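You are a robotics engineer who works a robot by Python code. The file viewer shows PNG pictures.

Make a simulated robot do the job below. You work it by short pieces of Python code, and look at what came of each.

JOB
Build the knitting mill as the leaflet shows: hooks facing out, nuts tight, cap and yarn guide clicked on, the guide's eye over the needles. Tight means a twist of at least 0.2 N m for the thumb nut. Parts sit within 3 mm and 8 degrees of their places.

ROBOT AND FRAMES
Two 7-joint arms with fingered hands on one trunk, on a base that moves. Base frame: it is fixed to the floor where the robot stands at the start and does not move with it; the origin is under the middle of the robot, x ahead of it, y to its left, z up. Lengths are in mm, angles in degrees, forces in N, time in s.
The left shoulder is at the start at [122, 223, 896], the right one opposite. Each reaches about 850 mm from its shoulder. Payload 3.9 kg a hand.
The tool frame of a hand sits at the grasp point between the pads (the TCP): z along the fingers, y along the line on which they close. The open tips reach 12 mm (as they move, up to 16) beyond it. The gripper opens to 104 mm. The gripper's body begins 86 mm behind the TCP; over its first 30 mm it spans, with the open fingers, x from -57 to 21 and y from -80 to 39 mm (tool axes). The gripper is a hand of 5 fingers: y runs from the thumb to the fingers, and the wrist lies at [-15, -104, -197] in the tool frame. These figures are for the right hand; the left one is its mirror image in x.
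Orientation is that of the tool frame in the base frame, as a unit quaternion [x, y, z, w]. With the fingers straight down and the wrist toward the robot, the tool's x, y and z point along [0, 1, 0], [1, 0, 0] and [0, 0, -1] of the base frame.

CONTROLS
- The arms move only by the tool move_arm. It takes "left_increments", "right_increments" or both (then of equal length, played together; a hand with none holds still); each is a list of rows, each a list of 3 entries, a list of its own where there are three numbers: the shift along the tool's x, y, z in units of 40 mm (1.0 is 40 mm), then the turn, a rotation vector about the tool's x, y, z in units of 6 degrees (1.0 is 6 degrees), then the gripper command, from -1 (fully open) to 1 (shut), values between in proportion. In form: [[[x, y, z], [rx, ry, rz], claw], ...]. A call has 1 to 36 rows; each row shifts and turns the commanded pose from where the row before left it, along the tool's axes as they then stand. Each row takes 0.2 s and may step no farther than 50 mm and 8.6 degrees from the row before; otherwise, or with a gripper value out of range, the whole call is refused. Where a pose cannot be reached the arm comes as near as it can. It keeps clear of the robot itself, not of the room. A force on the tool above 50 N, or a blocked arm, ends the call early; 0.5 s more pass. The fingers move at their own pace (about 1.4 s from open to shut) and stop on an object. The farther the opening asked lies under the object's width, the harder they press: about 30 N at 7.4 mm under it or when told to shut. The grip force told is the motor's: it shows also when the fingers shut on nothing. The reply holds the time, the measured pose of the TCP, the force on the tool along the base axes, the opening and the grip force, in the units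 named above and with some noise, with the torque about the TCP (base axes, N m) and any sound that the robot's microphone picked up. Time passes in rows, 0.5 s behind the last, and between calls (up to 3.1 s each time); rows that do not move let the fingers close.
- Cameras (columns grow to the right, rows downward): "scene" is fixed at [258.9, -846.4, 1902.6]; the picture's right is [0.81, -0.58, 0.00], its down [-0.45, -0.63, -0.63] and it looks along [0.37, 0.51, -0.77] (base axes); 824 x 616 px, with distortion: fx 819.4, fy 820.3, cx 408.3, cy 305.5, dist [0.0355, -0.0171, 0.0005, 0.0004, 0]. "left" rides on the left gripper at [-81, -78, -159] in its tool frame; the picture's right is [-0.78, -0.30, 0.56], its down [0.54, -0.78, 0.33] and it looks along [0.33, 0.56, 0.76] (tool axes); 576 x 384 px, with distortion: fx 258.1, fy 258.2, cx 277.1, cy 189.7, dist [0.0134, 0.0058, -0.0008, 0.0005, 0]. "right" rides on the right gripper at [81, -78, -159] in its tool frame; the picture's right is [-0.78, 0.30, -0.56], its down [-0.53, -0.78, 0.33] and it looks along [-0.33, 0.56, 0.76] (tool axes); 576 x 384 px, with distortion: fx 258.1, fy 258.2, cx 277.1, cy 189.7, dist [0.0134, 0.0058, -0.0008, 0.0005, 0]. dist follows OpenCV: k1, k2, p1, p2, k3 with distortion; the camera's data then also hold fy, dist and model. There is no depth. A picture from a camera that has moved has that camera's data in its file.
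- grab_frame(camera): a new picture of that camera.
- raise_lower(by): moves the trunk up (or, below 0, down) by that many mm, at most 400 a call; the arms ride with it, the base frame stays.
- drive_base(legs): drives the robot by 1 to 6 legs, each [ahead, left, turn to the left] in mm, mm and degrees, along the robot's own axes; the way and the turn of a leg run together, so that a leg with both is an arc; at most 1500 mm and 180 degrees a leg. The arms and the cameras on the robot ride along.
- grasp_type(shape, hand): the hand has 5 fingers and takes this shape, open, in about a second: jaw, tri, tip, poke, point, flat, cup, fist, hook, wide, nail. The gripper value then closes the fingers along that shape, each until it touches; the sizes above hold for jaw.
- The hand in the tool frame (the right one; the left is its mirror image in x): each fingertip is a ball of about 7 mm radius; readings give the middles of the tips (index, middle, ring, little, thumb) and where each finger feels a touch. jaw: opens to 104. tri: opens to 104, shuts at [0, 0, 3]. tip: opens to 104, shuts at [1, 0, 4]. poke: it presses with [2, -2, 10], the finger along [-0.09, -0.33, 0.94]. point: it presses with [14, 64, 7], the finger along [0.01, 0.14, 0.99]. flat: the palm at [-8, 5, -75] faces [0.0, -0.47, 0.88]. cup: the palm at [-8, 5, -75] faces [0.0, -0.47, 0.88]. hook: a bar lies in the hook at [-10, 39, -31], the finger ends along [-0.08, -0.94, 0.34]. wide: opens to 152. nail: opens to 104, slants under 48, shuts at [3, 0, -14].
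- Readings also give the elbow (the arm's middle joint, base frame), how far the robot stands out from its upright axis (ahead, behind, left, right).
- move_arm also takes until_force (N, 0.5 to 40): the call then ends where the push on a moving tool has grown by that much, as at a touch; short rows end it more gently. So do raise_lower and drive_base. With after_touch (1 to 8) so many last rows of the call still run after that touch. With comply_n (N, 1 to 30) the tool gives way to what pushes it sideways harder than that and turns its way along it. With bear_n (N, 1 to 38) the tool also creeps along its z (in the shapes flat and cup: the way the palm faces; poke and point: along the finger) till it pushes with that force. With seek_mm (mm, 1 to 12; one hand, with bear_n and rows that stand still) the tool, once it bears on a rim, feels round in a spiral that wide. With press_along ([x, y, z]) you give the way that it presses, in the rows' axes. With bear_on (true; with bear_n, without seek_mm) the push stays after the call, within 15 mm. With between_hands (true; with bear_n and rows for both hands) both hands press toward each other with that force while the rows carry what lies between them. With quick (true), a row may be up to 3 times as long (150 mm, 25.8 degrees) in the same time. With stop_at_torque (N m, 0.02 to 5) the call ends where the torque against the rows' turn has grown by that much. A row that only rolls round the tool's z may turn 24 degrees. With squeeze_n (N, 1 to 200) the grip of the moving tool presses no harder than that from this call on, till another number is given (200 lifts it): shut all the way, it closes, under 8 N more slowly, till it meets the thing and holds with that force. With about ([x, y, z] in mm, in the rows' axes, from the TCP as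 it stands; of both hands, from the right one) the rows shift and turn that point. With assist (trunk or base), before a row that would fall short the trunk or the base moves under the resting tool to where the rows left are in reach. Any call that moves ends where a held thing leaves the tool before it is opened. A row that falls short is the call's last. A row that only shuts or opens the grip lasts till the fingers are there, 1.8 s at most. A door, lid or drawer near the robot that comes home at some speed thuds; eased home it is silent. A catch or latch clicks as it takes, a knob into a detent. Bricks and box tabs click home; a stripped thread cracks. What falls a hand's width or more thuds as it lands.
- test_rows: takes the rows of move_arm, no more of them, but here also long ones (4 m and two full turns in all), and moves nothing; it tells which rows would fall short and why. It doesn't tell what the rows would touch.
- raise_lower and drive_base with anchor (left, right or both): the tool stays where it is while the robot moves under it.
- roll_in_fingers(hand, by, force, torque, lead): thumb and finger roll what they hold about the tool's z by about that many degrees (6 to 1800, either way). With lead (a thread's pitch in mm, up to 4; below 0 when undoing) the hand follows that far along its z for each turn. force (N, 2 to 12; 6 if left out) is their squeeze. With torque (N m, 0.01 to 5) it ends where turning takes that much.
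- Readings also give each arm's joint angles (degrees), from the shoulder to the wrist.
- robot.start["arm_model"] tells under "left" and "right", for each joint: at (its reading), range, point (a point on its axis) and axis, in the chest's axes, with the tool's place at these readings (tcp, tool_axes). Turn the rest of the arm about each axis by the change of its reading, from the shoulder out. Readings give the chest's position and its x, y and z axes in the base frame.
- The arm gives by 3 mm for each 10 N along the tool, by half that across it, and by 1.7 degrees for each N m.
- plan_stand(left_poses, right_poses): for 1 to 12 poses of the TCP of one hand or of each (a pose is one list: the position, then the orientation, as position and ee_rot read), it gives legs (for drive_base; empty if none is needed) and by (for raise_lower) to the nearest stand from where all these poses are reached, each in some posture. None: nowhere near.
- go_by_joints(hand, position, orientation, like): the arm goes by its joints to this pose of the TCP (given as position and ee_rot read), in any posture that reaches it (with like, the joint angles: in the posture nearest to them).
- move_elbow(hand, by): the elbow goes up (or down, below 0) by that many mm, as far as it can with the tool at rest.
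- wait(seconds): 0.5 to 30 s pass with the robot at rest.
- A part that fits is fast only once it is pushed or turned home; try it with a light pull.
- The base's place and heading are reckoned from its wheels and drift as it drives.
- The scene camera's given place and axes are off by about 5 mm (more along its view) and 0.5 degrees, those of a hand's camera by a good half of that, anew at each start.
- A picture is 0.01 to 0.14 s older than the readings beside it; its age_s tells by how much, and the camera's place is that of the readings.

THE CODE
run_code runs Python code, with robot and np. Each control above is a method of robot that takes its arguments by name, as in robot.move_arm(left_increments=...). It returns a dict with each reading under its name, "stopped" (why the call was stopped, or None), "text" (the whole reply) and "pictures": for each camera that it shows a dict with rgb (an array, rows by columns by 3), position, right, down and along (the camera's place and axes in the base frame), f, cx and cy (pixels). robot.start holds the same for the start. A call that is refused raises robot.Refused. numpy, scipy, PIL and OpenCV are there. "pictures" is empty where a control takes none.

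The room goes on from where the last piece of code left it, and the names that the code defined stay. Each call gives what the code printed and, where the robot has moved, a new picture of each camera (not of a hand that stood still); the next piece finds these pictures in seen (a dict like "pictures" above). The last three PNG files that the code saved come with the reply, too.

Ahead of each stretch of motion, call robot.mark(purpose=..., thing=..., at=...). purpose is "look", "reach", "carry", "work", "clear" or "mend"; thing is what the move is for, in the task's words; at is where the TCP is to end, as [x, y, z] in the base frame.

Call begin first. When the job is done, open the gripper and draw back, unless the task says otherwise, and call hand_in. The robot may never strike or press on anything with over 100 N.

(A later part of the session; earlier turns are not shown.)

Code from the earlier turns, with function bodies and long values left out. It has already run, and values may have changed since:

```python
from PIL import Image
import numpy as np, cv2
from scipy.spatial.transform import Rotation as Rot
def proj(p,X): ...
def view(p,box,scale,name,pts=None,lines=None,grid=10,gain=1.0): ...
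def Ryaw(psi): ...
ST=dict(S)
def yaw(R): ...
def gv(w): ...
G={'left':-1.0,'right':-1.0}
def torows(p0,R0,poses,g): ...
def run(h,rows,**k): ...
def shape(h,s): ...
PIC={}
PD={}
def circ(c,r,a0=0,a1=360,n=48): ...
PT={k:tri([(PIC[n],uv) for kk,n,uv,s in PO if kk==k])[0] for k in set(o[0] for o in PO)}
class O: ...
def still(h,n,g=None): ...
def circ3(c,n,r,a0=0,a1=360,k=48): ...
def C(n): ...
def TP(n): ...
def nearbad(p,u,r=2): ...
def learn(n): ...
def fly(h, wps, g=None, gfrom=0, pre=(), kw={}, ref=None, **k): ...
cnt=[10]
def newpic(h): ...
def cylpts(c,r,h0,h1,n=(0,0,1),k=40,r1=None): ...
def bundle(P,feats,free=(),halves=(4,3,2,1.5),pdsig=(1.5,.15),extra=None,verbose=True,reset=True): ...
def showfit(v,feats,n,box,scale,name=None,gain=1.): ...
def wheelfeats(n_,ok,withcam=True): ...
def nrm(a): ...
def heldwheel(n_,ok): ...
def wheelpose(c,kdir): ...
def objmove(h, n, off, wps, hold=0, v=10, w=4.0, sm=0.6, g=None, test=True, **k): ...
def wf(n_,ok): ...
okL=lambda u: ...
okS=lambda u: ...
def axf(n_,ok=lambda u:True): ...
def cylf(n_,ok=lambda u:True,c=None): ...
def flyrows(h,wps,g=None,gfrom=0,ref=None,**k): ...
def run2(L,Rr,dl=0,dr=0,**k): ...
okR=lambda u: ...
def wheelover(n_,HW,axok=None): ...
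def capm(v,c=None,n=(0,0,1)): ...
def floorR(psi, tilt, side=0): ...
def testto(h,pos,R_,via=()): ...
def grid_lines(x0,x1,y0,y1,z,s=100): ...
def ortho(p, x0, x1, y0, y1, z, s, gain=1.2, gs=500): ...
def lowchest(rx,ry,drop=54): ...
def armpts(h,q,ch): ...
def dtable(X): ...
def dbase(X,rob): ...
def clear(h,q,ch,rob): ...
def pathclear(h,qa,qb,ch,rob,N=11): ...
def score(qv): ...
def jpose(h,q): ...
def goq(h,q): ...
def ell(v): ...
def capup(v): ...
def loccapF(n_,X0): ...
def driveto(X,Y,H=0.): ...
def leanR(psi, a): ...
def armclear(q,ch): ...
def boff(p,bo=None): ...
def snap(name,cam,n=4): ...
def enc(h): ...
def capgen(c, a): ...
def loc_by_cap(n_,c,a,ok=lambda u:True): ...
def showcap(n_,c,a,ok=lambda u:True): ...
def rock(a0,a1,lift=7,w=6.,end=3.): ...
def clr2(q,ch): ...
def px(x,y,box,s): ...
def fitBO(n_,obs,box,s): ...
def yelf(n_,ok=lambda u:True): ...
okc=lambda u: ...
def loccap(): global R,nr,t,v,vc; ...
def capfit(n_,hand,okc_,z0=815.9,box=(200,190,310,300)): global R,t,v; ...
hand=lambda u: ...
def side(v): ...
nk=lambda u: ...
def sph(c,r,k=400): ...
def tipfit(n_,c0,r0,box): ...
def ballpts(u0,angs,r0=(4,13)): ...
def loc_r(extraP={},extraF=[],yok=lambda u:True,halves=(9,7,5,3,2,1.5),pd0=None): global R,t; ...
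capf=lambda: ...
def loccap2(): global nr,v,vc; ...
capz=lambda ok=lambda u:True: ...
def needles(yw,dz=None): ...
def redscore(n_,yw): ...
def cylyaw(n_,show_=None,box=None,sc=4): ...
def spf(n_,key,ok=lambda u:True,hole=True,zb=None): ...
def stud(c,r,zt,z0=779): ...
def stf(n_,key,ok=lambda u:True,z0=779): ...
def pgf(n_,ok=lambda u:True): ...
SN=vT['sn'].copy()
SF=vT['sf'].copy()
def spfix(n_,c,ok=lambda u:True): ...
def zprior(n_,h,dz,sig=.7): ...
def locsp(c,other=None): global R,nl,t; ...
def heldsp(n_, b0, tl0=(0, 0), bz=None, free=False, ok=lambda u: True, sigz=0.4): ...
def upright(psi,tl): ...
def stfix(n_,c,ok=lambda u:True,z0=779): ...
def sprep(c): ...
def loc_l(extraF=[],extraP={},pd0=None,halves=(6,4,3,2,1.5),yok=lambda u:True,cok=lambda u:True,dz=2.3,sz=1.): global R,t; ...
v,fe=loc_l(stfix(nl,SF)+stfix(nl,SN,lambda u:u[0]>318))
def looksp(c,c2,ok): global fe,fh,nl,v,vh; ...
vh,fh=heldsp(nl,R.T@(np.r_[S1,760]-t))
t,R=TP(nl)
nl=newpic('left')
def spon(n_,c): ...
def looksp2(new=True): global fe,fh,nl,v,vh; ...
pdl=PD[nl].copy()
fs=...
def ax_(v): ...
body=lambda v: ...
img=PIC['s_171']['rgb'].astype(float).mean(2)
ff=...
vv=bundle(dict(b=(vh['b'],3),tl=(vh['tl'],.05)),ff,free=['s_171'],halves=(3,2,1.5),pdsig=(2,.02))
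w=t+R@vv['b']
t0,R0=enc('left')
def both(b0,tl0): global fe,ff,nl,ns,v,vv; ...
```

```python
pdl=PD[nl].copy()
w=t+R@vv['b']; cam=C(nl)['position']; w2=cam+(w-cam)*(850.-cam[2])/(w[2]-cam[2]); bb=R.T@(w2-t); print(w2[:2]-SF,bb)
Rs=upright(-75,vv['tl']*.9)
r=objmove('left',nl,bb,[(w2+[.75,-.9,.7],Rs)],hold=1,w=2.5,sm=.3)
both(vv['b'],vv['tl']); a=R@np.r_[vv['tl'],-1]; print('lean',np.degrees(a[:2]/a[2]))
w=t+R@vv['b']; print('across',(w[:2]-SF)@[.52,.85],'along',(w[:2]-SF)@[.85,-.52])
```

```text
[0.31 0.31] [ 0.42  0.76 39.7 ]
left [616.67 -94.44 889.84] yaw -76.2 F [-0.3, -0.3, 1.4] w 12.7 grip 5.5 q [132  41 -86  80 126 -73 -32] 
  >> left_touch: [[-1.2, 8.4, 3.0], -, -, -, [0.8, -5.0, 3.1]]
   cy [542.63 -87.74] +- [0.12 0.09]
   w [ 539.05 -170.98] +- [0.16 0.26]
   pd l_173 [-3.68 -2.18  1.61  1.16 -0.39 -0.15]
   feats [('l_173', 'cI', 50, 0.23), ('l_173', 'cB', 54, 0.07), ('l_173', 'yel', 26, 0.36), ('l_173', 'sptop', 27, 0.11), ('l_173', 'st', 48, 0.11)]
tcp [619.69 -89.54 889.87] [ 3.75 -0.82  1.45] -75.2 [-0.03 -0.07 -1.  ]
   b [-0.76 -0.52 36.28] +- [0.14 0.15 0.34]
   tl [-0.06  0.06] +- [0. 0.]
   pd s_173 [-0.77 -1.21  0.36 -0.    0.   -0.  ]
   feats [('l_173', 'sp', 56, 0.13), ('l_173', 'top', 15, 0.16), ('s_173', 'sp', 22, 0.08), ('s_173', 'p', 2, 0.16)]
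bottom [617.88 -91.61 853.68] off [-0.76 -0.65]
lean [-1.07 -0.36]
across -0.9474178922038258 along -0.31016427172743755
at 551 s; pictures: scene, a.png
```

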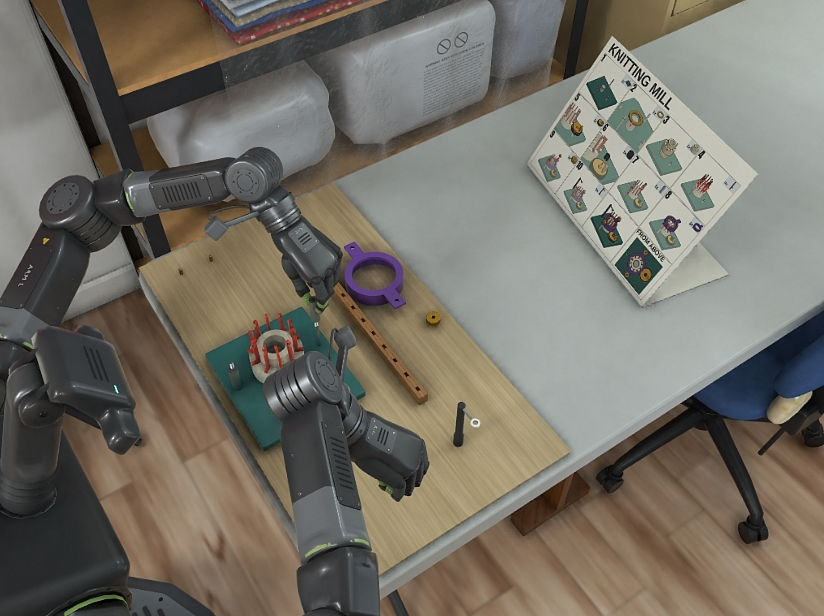

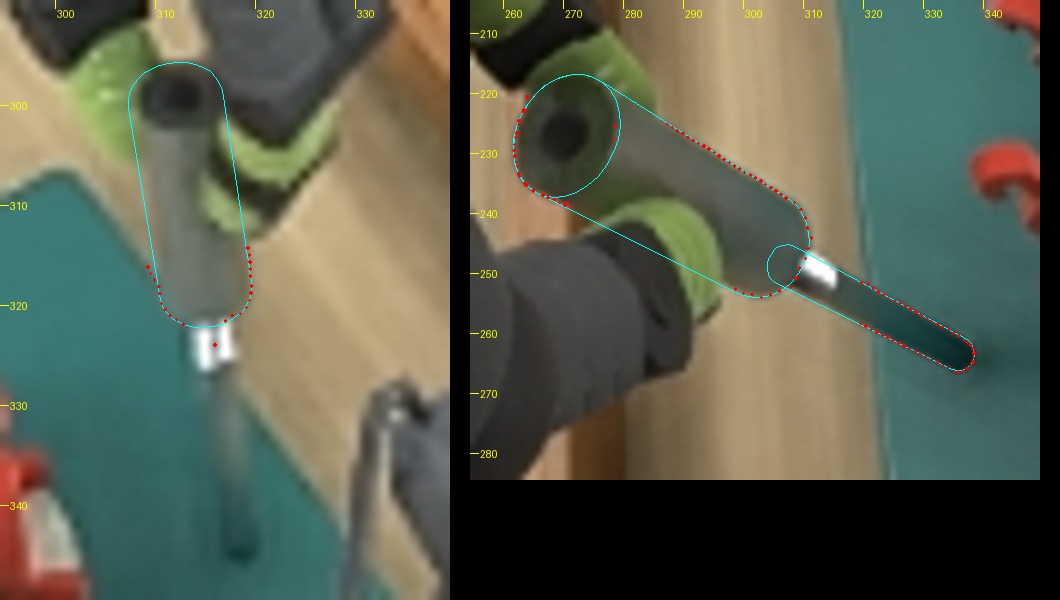

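```python
robot.mark(purpose='carry',thing='spacer',at=[617,-94,880])
t0,R0=enc('left'); d=np.array([.45,.72,0])
r=run('left',torows(t0,R0,[(t0+d,R0),(t0+d,R0)]+[(t0+d-[0,0,z],R0) for z in (1.5,3,4.5,6,8,10,12)],G['left'])+still('left',1),until_force=2.2)
print('sunk',t0[2]-enc('left')[0][2])
nl=newpic('left'); view(PIC[nl],(255,205,350,285),8,'a.png',gain=1.3)
```

```text
left [616.66 -91.27 883.55] yaw -76.1 F [0.1, 0.9, -0.6] w 11.4 grip 4.9 q [131  41 -86  80 125 -73 -32] stopped in row 7 (left hand): the force on the tool changed by as much as was asked; the commanded pose now lies on the row's line, as far along as the tool got
  >> left_touch: [[-0.8, 8.2, 2.6], -, -, -, [-1.9, -6.1, 3.0]]
sunk 5.443647978454692
at 553 s; pictures: scene, left, a.png
```

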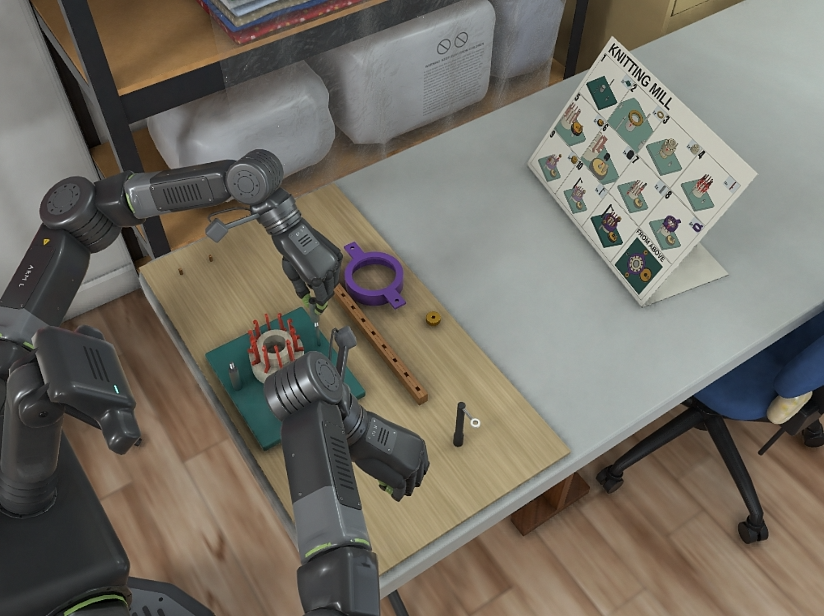

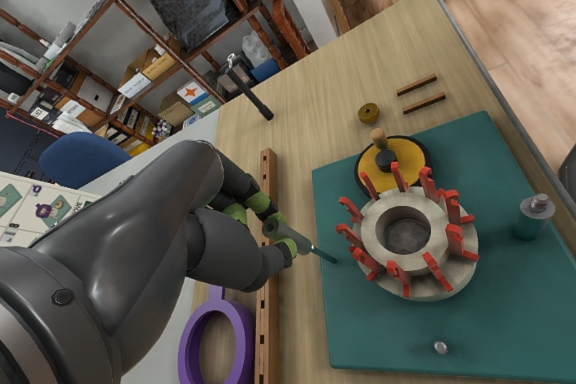

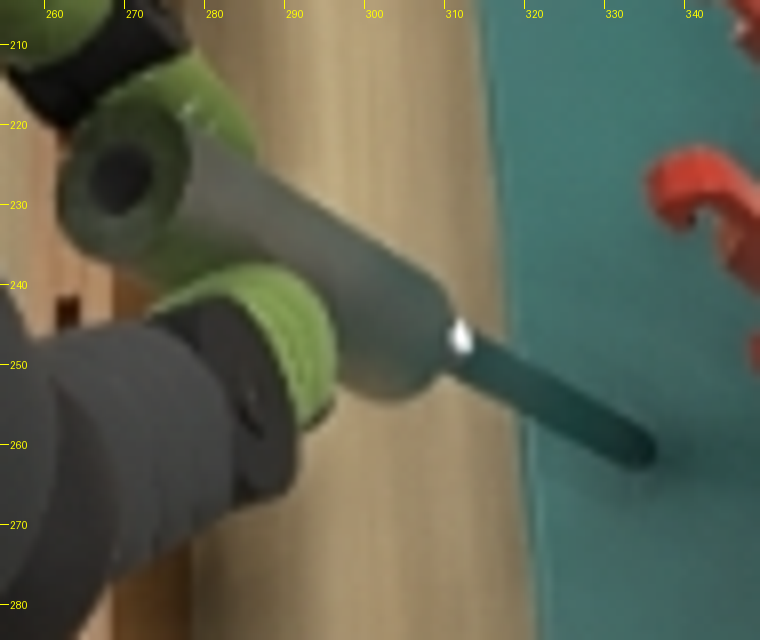

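```python
def both(b0,tl0):
    global nl,v,fe,vv,ff,ns
    nl=newpic('left'); v,fe=loc_l(spon(nl,SN)+stfix(nl,SF,lambda u:u[0]>317),pd0=pdl,halves=(5,4,3,2,1.5),dz=2.3,yok=lambda u:u[1]<165)
    ns='s_%d'%cnt[0]; snap(ns,'scene',8)
    ff=[dict(n=nl,kind='s',t='sp',f=body,minG=2.,step=1.,ok=lambda u:not(u[0]<298 and u[1]>238) and not (268<u[0]<286 and u[1]<233)),
    dict(n=nl,kind='c',t='top',f=lambda v:circ3(t+R@(v['b']+50*ax_(v)),R@ax_(v),7.45,k=30),minG=3,half=2,ok=lambda u:u[1]<238),
    dict(n=ns,kind='s',t='sp',f=body,minG=2.,step=.7,ok=lambda u:(u[1]>318 and not 313<u[0]<318) or (u[0]>317 and u[1]>315),sig=.2),
    dict(n=ns,kind='p',f=lambda v:np.r_[SF,839],uv=np.array([316.0,324.]),sig=.15)]
    vv=bundle(dict(b=(b0,3),tl=(tl0,.05)),ff,free=[ns],halves=(3,2,1.5),pdsig=(2,.02)); w=t+R@vv['b']; print('bottom',w,'off',w[:2]-SF)
    a=R@np.r_[vv['tl'],-1]; print('lean',np.degrees(a[:2]/a[2]),'across',(w[:2]-SF)@[.52,.85],'along',(w[:2]-SF)@[.85,-.52])
    W=Image.new('RGB',(1060,600)); W.paste(showfit(vv,ff,ns,(295,290,340,350),10,None,gain=1.4),(0,0)); W.paste(showfit({**v,**vv},ff+fe,nl,(255,205,350,285),6,None,gain=1.3),(470,0)); W.save('a.png')
both(vv['b'],vv['tl'])
```

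```text
cy [542.7  -87.76] +- [0.1  0.09]
   w [ 539.74 -168.21] +- [0.14 0.24]
   pd l_175 [-5.56 -1.98  2.1   0.85 -0.58  0.01]
   feats [('l_175', 'cI', 50, 0.28), ('l_175', 'cB', 55, 0.06), ('l_175', 'yel', 19, 0.22), ('l_175', 'sptop', 28, 0.06), ('l_175', 'st', 48, 0.08)]
tcp [620.65 -87.49 884.06] [ 4.67 -0.45  1.08] -75.2 [-0.03 -0.07 -1.  ]
   b [-0.73 -1.56 36.13] +- [0.15 0.16 0.38]
   tl [-0.05  0.09] +- [0. 0.]
   pd s_175 [-0.78 -0.4  -0.23 -0.    0.   -0.  ]
   feats [('l_175', 'sp', 52, 0.09), ('l_175', 'top', 15, 0.27), ('s_175', 'sp', 17, 0.08), ('s_175', 'p', 2, 0.45)]
bottom [618.47 -88.67 847.97] off [-0.17  2.3 ]
lean [ 0.02 -1.62] across 1.8611338829389357 along -1.3402848621070491
at 553 s; pictures: a.png
```

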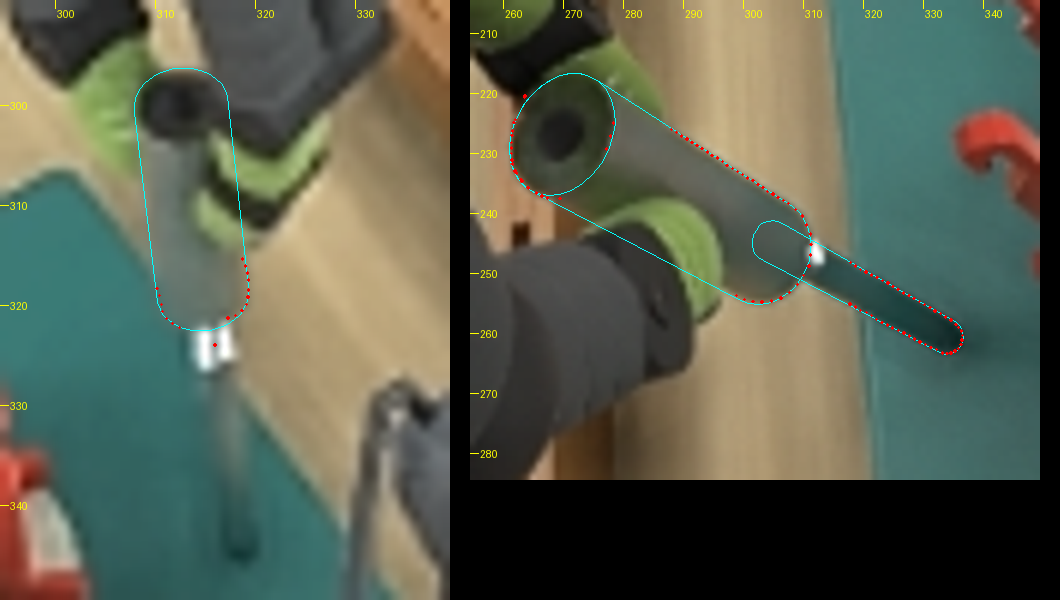

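```python
robot.mark(purpose='mend',thing='spacer',at=[616,-93,876])
pdl=PD[nl].copy()
t0,R0=enc('left'); d=np.array([-.2,-2.05,0])
r=run('left',torows(t0,R0,[(t0+[0,0,2.5],R0),(t0+d*.5+[0,0,3.5],R0),(t0+d+[0,0,3],R0)]+[(t0+d-[0,0,z],R0) for z in (-1.5,0,1,2,3.5,5,7)],G['left'])+still('left',1),until_force=2.5)
print('sunk',t0[2]-enc('left')[0][2])
both(vv['b'],vv['tl'])
```

```text
left [616.46 -93.63 876.21] yaw -76.1 F [-0.3, -0.5, -0.7] w 10.0 grip 4.9 q [130  41 -86  81 124 -73 -32] 
  >> left_touch: [[-0.5, 7.8, 3.1], -, -, -, [-1.2, -6.1, 2.8]]
sunk 6.571930991407044
   cy [542.71 -87.79] +- [0.11 0.09]
   w [ 539.68 -168.11] +- [0.15 0.24]
   pd l_176 [-7.36 -2.12  0.25  0.92 -0.56 -0.01]
   feats [('l_176', 'cI', 50, 0.33), ('l_176', 'cB', 61, 0.09), ('l_176', 'yel', 21, 0.17), ('l_176', 'sptop', 28, 0.05), ('l_176', 'st', 46, 0.09)]
tcp [621.23 -88.87 879.07] [ 5.04 -0.7   2.67] -75.2 [-0.03 -0.07 -1.  ]
   b [-1.04 -1.07 36.24] +- [0.14 0.14 0.33]
   tl [-0.05  0.07] +- [0. 0.]
   pd s_176 [-0.72 -1.3   0.12 -0.    0.   -0.  ]
   feats [('l_176', 'sp', 53, 0.12), ('l_176', 'top', 19, 0.25), ('s_176', 'sp', 21, 0.12), ('s_176', 'p', 2, 0.13)]
bottom [618.88 -90.61 842.92] off [0.24 0.35]
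lean [ 0.09 -0.29] across 0.42546181072251726 along 0.022288806129497504
at 555 s; pictures: scene, left, a.png
```

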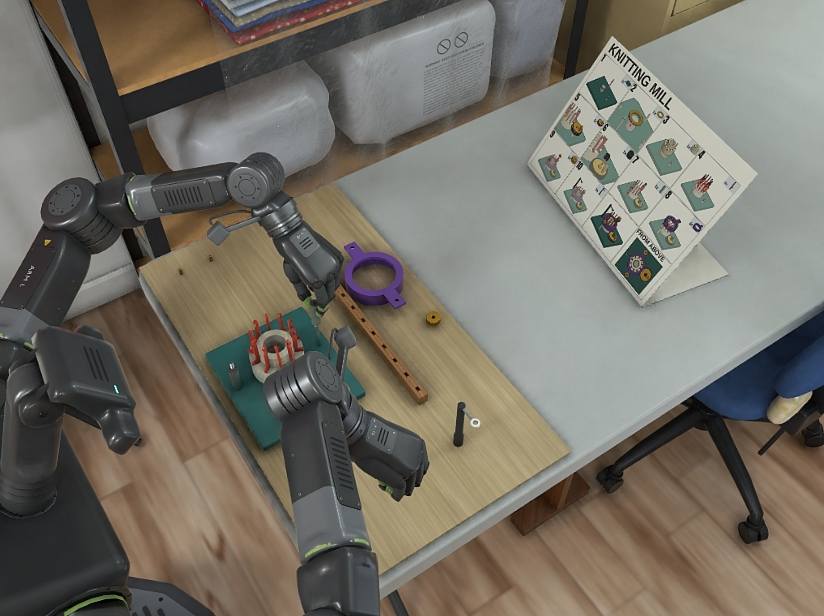

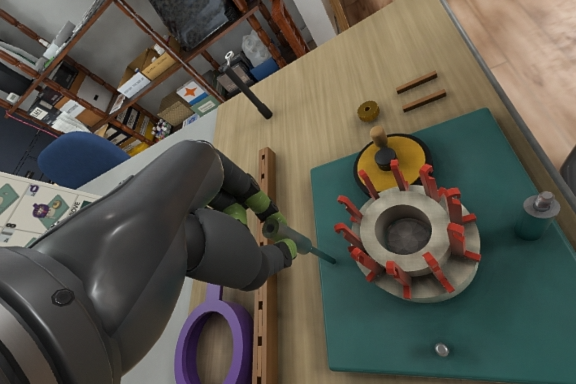

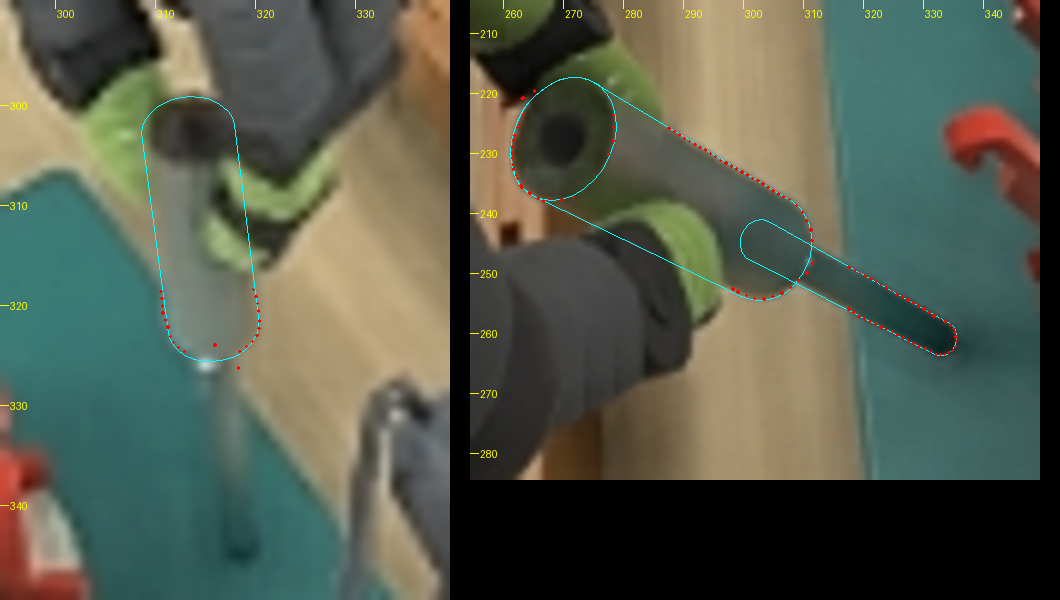

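```python
robot.mark(purpose='carry',thing='spacer',at=[616,-93,813])
z0=enc('left')[0][2]
r=objmove('left',nl,vv['b'],[(np.r_[SF,786],R,12),(np.r_[SF,778],R,3)],until_force=3.5,sm=.4)
print(z0-enc('left')[0][2])
nl=newpic('left'); view(PIC[nl],(230,170,370,310),5.5,'a.png',gain=1.3)
```

```text
left [617.06 -94.44 813.79] yaw -76.1 F [-0.4, -0.1, 3.1] w 9.9 grip 5.9 q [125  43 -89  86 122 -66 -34] 
  >> left_touch: [[-0.6, 7.7, 2.5], -, -, -, [-0.1, -4.8, 2.0]]
63.06023167383273
at 559 s; pictures: scene, left, a.png
```

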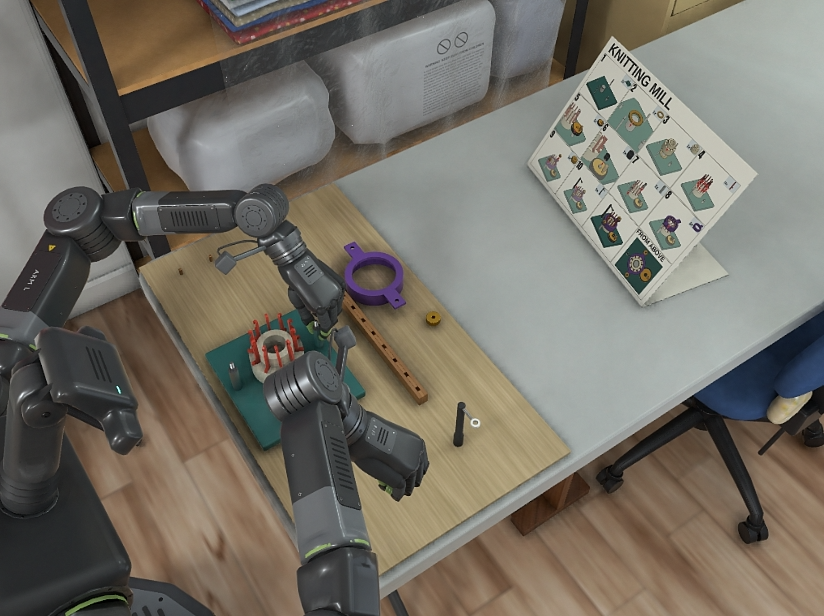

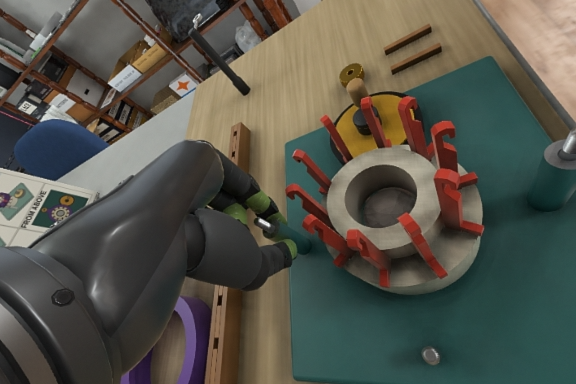

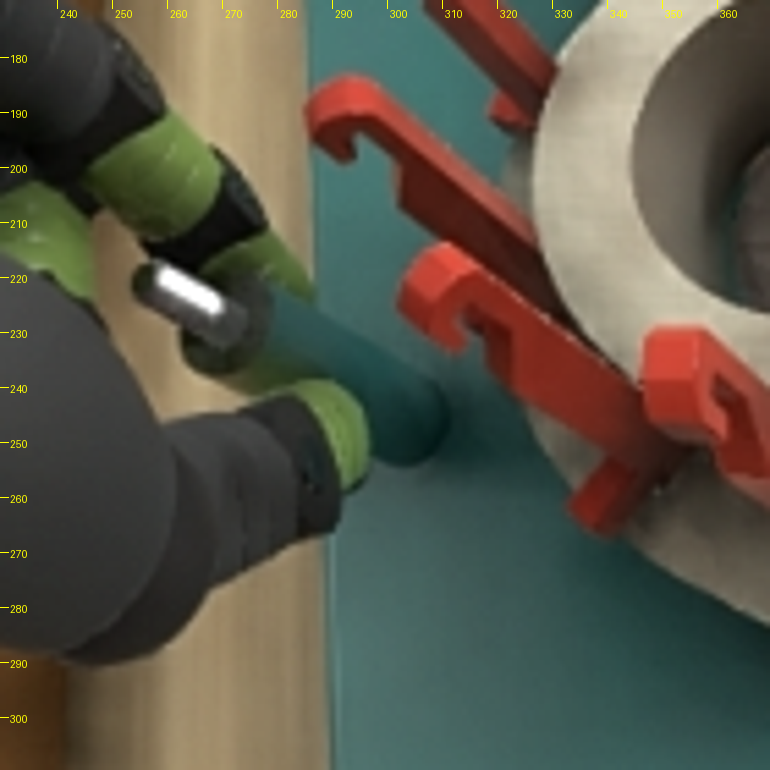

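```python
robot.mark(purpose='clear',thing='spacer',at=[617,-94,815])
t0,R0=enc('left')
r=run('left',torows(t0,R0,[(t0+[0,0,1.2],R0)],G['left'])+still('left',1,gv(26))+still('left',1,gv(26)))
nl=newpic('left'); nsp=nl
# ring model in its own frame: origin at the middle of the top face, x along the ears
def ringcurves(D):
    a=np.degrees(np.arcsin(D['ew']/D['ro'])); x0=np.sqrt(D['ro']**2-D['ew']**2); o=np.zeros(3); out={}
    out['in']=circ(o,D['ri'],n=72); out['o1']=circ(o,D['ro'],a+3,177-a,n=30); out['o2']=circ(o,D['ro'],183+a,357-a,n=30)
    for s,nm in((1,'p'),(-1,'m')):
        out['h'+nm]=circ(np.array([s*D['hd'],0,0]),D['rh'],n=20)
        out['e'+nm+'1']=np.c_[np.linspace(s*(x0+3),s*(D['el']-2),12),np.full(12,D['ew']),np.zeros(12)]
        out['e'+nm+'2']=np.c_[np.linspace(s*(x0+3),s*(D['el']-2),12),np.full(12,-D['ew']),np.zeros(12)]
        out['e'+nm+'3']=np.c_[np.full(8,s*D['el']),np.linspace(-D['ew']+2,D['ew']-2,8),np.zeros(8)]
    return out
def ringparts(D):
    box=lambda s:np.array([[s*x,y,z] for x in(D['ro']-3,D['el']) for y in(-D['ew'],D['ew']) for z in(0,-D['et'])])
    return [cylpts([0,0,0],D['ro'],-D['H'],0,k=72),box(1),box(-1)]
def ringR(v): return Rot.from_rotvec(np.radians([v['tl'][0],v['tl'][1],0])).as_matrix()@Rot.from_euler('z',v['yw'],degrees=True).as_matrix()
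PURP=[-.3,1.,-.7]; ispur=lambda c:c[2]>1.3*c[1] and c[0]>1.05*c[1]
def ringf(n_,D=None,ok=lambda u:True,keys=('in','hp','hm'),place=None):
    Dv=(lambda v:v) if D is None else (lambda v:D); pl=place or (lambda v,X:v['c']+X@ringR(v).T)
    F=[dict(n=n_,kind='s',t='sil',f=lambda v:[pl(v,b) for b in ringparts(Dv(v))],chan=PURP,minG=3,step=2.,inside=ispur,ok=ok)]
    for k in keys: F.append(dict(n=n_,kind='c',t=k,f=lambda v,k=k:pl(v,ringcurves(Dv(v))[k]),minG=5,half=2.5 if k[0]=='h' else 4,ok=lambda u,n_=n_:ok(u) and not nearbad(PIC[n_],u,1)))
    return F
pics=['l_86','l3','l_129','l_162','r_145']
fe=sum([ringf(k) for k in pics],[])+cylf('l_129')+cylf('l_162')+cylf('r_145')+stfix('l_162',SF)+stfix('r_145',SF)
P_=dict(cy=([543.3,-88.1],.2),c=(PT['cam'],[1,1,.5]),yw=(88,2),tl=([0,0],.05),ri=(40.2,1),ro=(54,2),ew=(10,2),el=(86,2),et=(5,1),H=(29.5,1),hd=(75.7,1),rh=(3.7,.5))
vR=bundle(P_,fe,free=pics,halves=(5,4,3,2,1.5),pdsig=(4,.5),reset=False,verbose=True)
ims=[]
for k in pics[:4]:
    u=proj(C(k),PT['cam'])[0]; hw=int(100*260/np.linalg.norm(C(k)['position']-PT['cam'])); ims.append(showfit(vR,fe,k,(int(u[0])-hw,int(u[1])-int(hw*.8),int(u[0])+hw,int(u[1])+int(hw*.8)),280/hw,None,gain=1.3))
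W=Image.new('RGB',(1130,910)); [W.paste(im,(565*(i%2),455*(i//2))) for i,im in enumerate(ims)]; W.save('a.png')
```

```text
left [618.58 -95.37 814.12] yaw -76.1 F [-0.1, 0.9, 0.0] w 26.0 grip 0.1 q [126  43 -89  86 122 -66 -34] 
  >> left_mean force: [-0.03, -0.08, -0.26] | right_mean force: [-0.05, -0.32, 0.29]
   cy [543.06 -87.72] +- [0.11 0.15]
   c [780.31 -18.1  789.07] +- [0.49 0.38 0.35]
   yw 87.67 +- 0.07
   tl [ 0.02 -0.01] +- [0.05 0.05]
   ri 40.0 +- 0.09
   ro 52.64 +- 0.11
   ew 11.61 +- 0.05
   el 87.29 +- 0.17
   et 5.45 +- 0.13
   H 27.71 +- 0.16
   hd 75.75 +- 0.16
   rh 3.54 +- 0.05
   pd l_86 [-5.46 -0.34  1.71  0.48 -0.79 -0.06]
   pd l3 [-3.14 -6.37 -0.86  0.87 -0.24 -0.06]
   pd l_129 [-1.16 -4.16  0.09  0.76 -0.29  0.11]
   pd l_162 [ 1.41 -4.58 -1.52  0.66 -0.31  0.26]
   pd r_145 [ 3.92 -4.59  0.45  0.72  0.42  0.73]
   feats [('l_86', 'sil', 188, 0.08), ('l_86', 'in', 44, 0.09), ('l_86', 'hp', 20, 0.16), ('l_86', 'hm', 18, 0.16), ('l3', 'sil', 136, 0.08), ('l3', 'in', 38, 0.14), ('l3', 'hp', 10, 0.18), ('l3', 'hm', 16, 0.16), ('l_129', 'sil', 94, 0.08), ('l_129', 'in', 44, 0.08), ('l_129', 'hp', 0, None), ('l_129', 'hm', 20, 0.18), ('l_162', 'sil', 104, 0.13), ('l_162', 'in', 20, 0.06), ('l_162', 'hp', 0, None), ('l_162', 'hm', 13, 0.2), ('r_145', 'sil', 90, 0.14), ('r_145', 'in', 16, 0.29), ('r_145', 'hp', 1, 1.47), ('r_145', 'hm', 0, None), ('l_129', 'cI', 35, 0.17), ('l_129', 'cB', 45, 0.18), ('l_162', 'cI', 36, 0.23), ('l_162', 'cB', 39, 0.22), ('r_145', 'cI', 33, 0.08), ('r_145', 'cB', 46, 0.36), ('l_162', 'st', 80, 0.12), ('r_145', 'st', 136, 0.13)]
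at 561 s; pictures: scene, left, a.png
```

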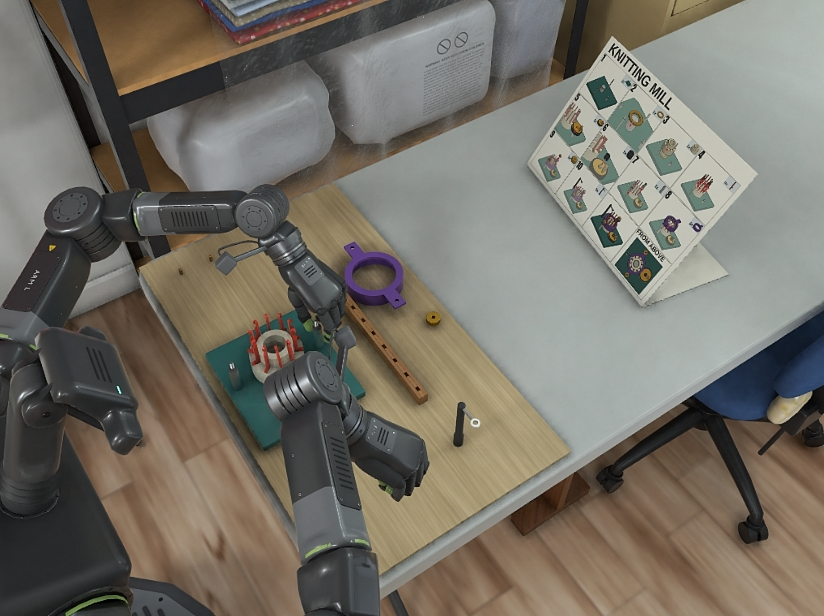

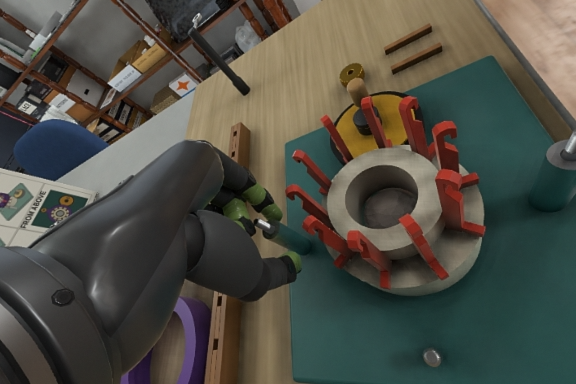

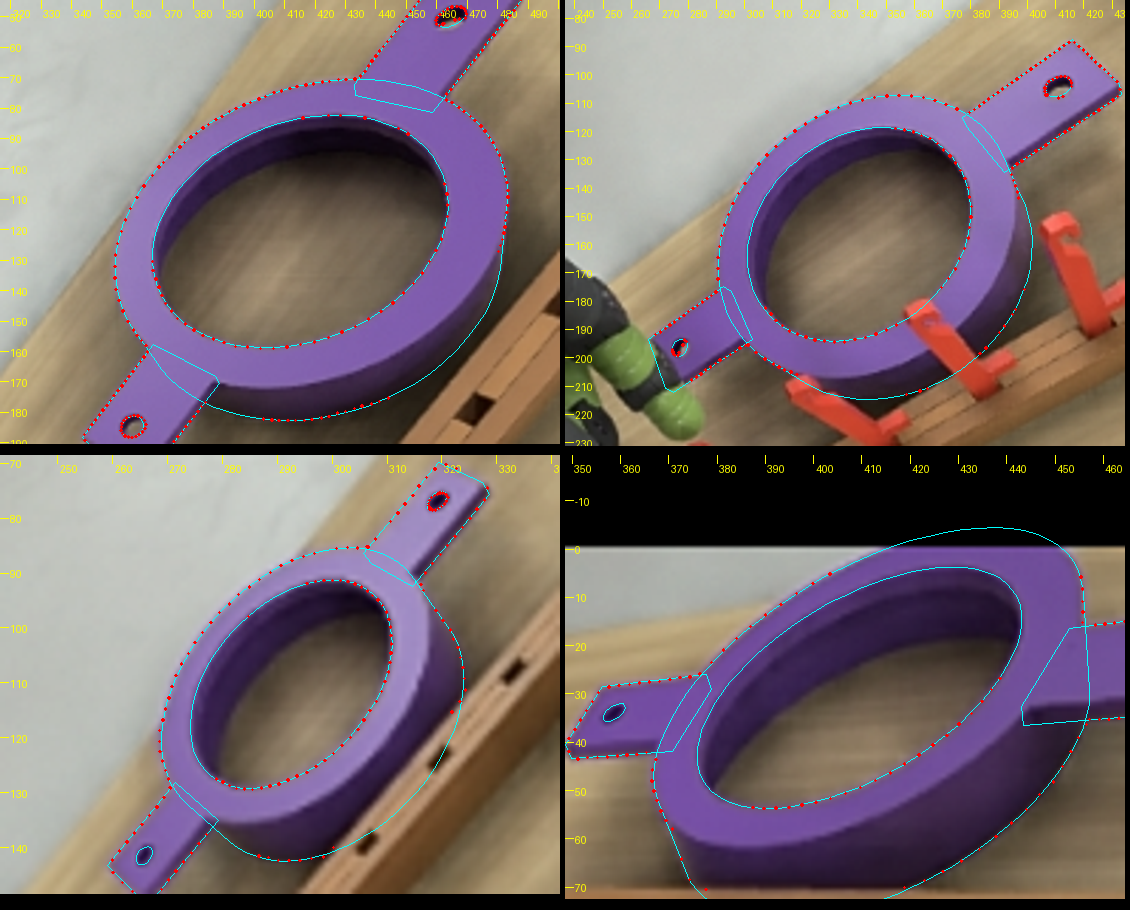

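```python
RD={k:float(vR[k]) for k in('ri','ro','ew','el','et','H','hd','rh')}; gw=lambda w:float(1-2*w/152)
Rg=Ryaw(-58); RO=np.array([1.5,0,-9.])   # middle of the ring's top in the tool when gripped
tp=vR['c']-Rg@RO; print(testto('left',tp,Rg,via=[(tp+[0,0,50],Rg)]))
t,R=enc('left'); t=t+[5,-.7,2.3]
robot.mark(purpose='reach',thing='cam ring',at=(tp+[0,0,45]).round().tolist())
r=fly('left',[(t+[1,3,55],R,20),(np.array([690,-60,880.]),Ryaw(-68)),(tp+[0,0,42],Rg)],v=30)
shape('left','wide')
nl=newpic('left'); print(ST['left_gripper_width'])
view(C(nl),(160,100,440,384),3.3,'a.png',lines=[vR['c']+X@ringR(vR).T for X in ringcurves(RD).values()],grid=20,gain=1.2)
```

```text
every row is in reach
left [777.   -26.15 819.6 ] yaw -58.6 F [-0.2, -0.1, -0.4] w 26.0 grip 0.1 q [125  22 -90  34 119 -75 -47] 
[[-5.0, 79.3, -12.0], [11.6, 77.7, -9.5], [30.4, 74.7, -11.3], [45.9, 70.5, -28.6], [0.4, -82.2, -14.2]]
148.6
at 565 s; pictures: scene, left, a.png
```

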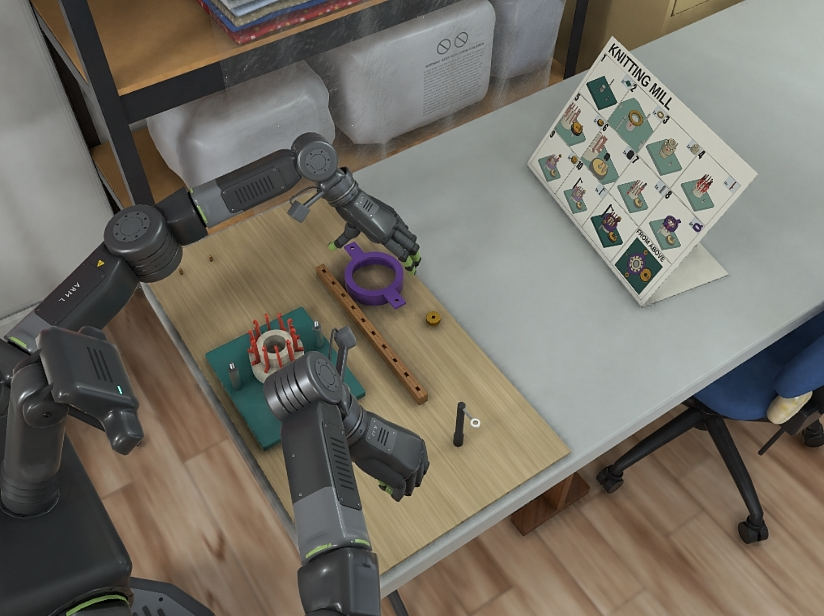

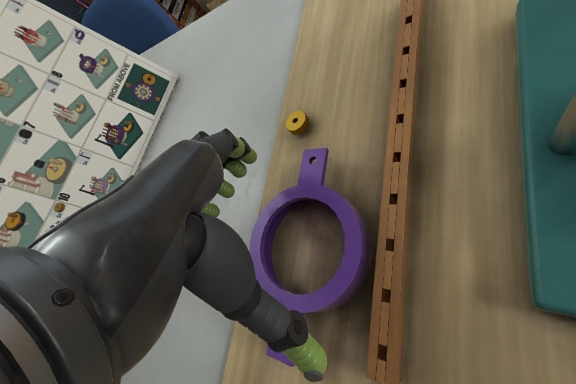

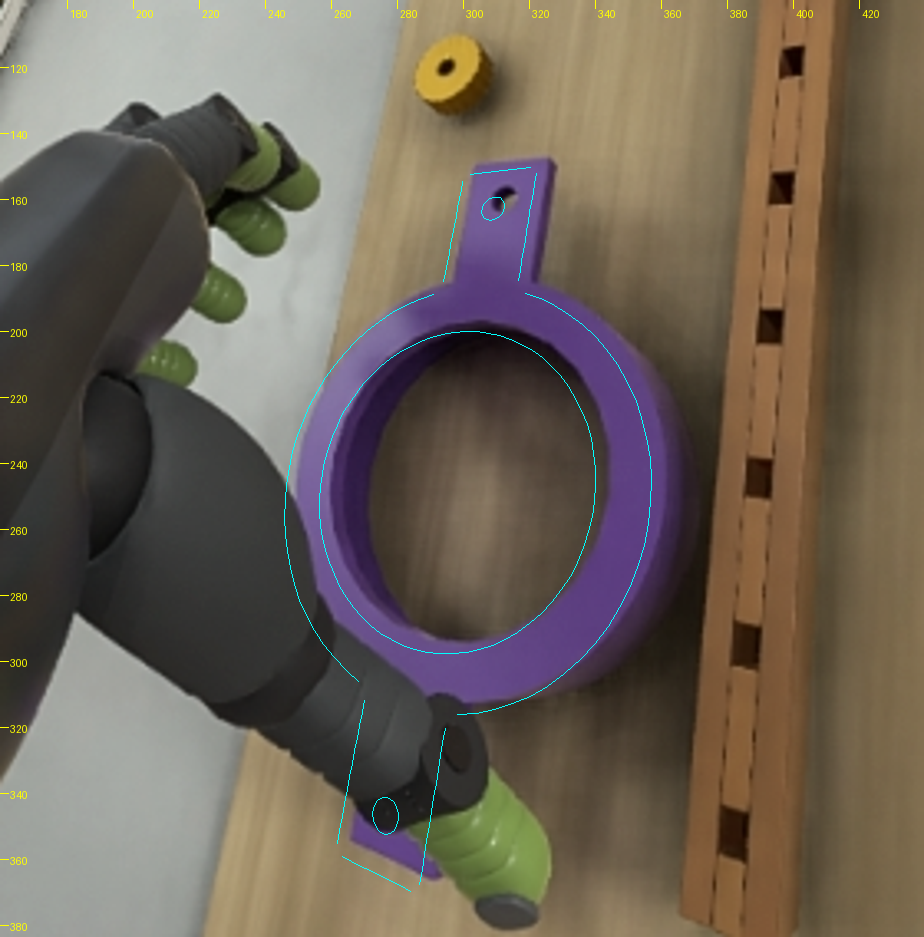

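```python
RP=dict(c=vR['c'].copy(),yw=vR['yw'],tl=np.zeros(2)); plR=lambda v,X:RP['c']+X@ringR(RP).T
def notthumb(u): return not(u[0]<335 and u[1]>250+max(0,u[0]-250)*1.0-0) or (u[1]>352 and u[0]<290)
fe=ringf(nl,RD,notthumb,keys=('in','hm'),place=plR)
v=bundle(dict(q=(0,1)),fe,free=[nl],halves=(7,5,3,2,1.5),pdsig=(5,.5)); t,R=TP(nl); print(t,t-enc('left')[0],yaw(R),R[:,2],'ring in tool',R.T@(RP['c']-t)); learn(nl)
def nutf(n_,key,ok=lambda u:True,zb=None):
    return [dict(n=n_,kind='s',t='nut',f=lambda v:[cylpts(np.r_[v[key],0],v['rn'],v['zb'],v['zb']+v['hn'],k=32)],chan=[-.6,-.1,.9],minG=2,step=1.,ok=ok),
            dict(n=n_,kind='c',t='nuth',f=lambda v:circ(np.r_[v[key],v['zb']+v['hn']],v['rnh'],n=16),minG=8,half=1.5,ok=ok)]
nA=nl
fn=nutf(nl,'na')+nutf('l_86','na')+nutf('l_129','na')+nutf('l_176','nb')+nutf('r_146','nb')+nutf('l_128','nb')+nutf('r_140','nb')
vN=bundle(dict(na=(PT['nutA'][:2],3),nb=(PT['nB'][:2],3),rn=(12,1),zb=(760.5,.5),hn=(14,2),rnh=(3,.3)),fn,halves=(5,3,2,1.5))
ims=[showfit(v,fe,nl,(230,130,390,384),2.3,None)]
for k,key in ((nl,'na'),('l_176','nb'),('l_128','nb'),('r_140','nb')):
    u=proj(C(k),np.r_[vN[key],768])[0]; ims.append(showfit(vN,fn,k,(int(u[0])-26,int(u[1])-26,int(u[0])+26,int(u[1])+26),6,None,gain=1.3))
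W=Image.new('RGB',(1010,630)); W.paste(ims[0],(0,0)); [W.paste(im,(375+315*(i%2),315*(i//2))) for i,im in enumerate(ims[1:])]; W.save('a.png')
```

```text
q 0.0 +- 1.0
   pd l_179 [-5.86  0.48  0.03  0.56 -0.7   0.1 ]
   feats [('l_179', 'sil', 110, 0.09), ('l_179', 'in', 24, 0.07), ('l_179', 'hm', 14, 0.06)]
[779.09 -17.13 820.89] [3.17 1.3  2.26] -57.81596749590521 [-0.02  0.01 -1.  ] ring in tool [ 0.78  2.01 31.79]
   na [ 813.36 -151.93] +- [0.08 0.08]
   nb [ 544.82 -271.27] +- [0.05 0.06]
   rn 12.28 +- 0.04
   zb 766.21 +- 0.1
   hn 9.14 +- 0.11
   rnh 2.87 +- 0.04
   feats [('l_179', 'nut', 42, 0.12), ('l_179', 'nuth', 16, 0.2), ('l_86', 'nut', 39, 0.2), ('l_86', 'nuth', 16, 0.22), ('l_129', 'nut', 38, 0.36), ('l_129', 'nuth', 16, 0.18), ('l_176', 'nut', 40, 0.8), ('l_176', 'nuth', 16, 0.84), ('r_146', 'nut', 50, 0.37), ('r_146', 'nuth', 16, 0.18), ('l_128', 'nut', 41, 1.0), ('l_128', 'nuth', 8, 1.01), ('r_140', 'nut', 69, 0.16), ('r_140', 'nuth', 16, 0.36)]
at 565 s; pictures: a.png
```

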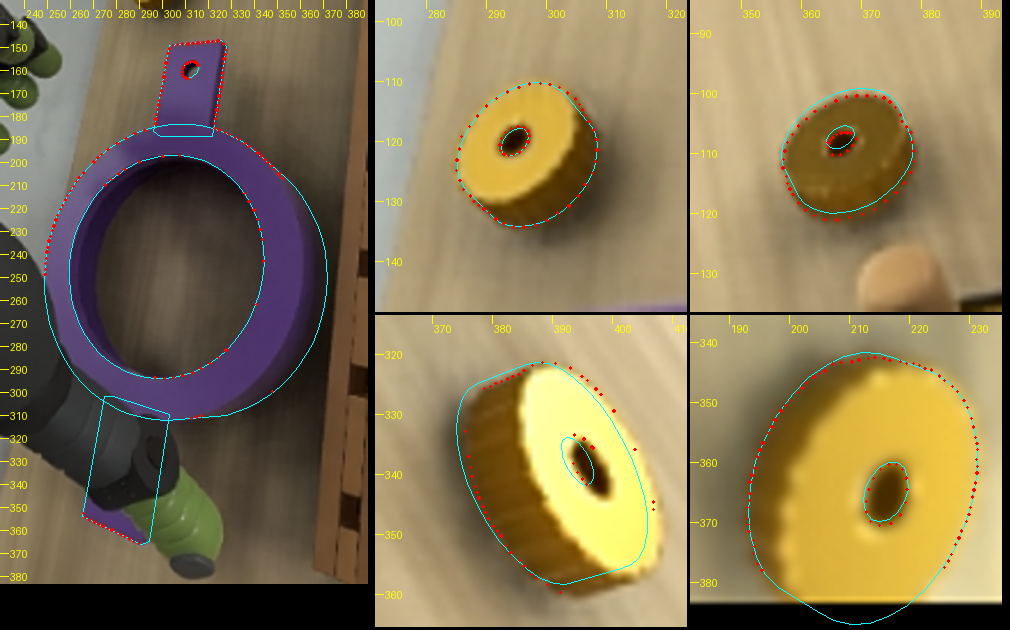

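```python
NA=vN['na'].copy(); NB=vN['nb'].copy()
robot.mark(purpose='reach',thing='cam ring',at=[778,-24,778])
RO=np.array([1.5,0,-9.])
r=objmove('left',nl,RO,[(RP['c']+[0,0,26],Rg,4),(RP['c'],Rg,7)],hold=1,g=gw(122),until_force=5)
print(ST['left_fingertips'])
nl=newpic('left'); 
def notthumb(u): return u[0]>300 or u[1]<235
fe=ringf(nl,RD,notthumb,keys=('in','hm'),place=plR); PD[nl]=PD[nA].copy()
v=bundle(dict(q=(0,1)),fe,free=[nl],halves=(5,3,2,1.5),pdsig=(5,.5),reset=False); t,R=TP(nl); print(t,t-enc('left')[0],yaw(R),R[:,2],'ring in tool',R.T@(RP['c']-t))
showfit(v,fe,nl,(170,100,400,370),3.3,'a.png',gain=1.2)
```

```text
left [778.02 -28.6  778.  ] yaw -58.6 F [0.0, 0.6, 0.0] w 122.3 grip 0.0 q [120  25 -90  40 118 -69 -46] 
[[-6.4, 68.0, -3.2], [10.9, 67.7, -0.5], [27.0, 69.1, -4.4], [43.1, 65.6, -25.4], [-0.2, -67.3, -4.0]]
   q 0.0 +- 1.0
   pd l_180 [-5.42 -0.03 -2.83  0.73 -0.48  0.13]
   feats [('l_180', 'sil', 92, 0.11), ('l_180', 'in', 9, 0.12), ('l_180', 'hm', 18, 0.09)]
[778.53 -19.09 781.81] [2.04 2.27 5.16] -57.68482338241249 [ 0.01  0.   -1.  ] ring in tool [ 2.1   0.12 -7.24]
at 568 s; pictures: scene, left, a.png
```

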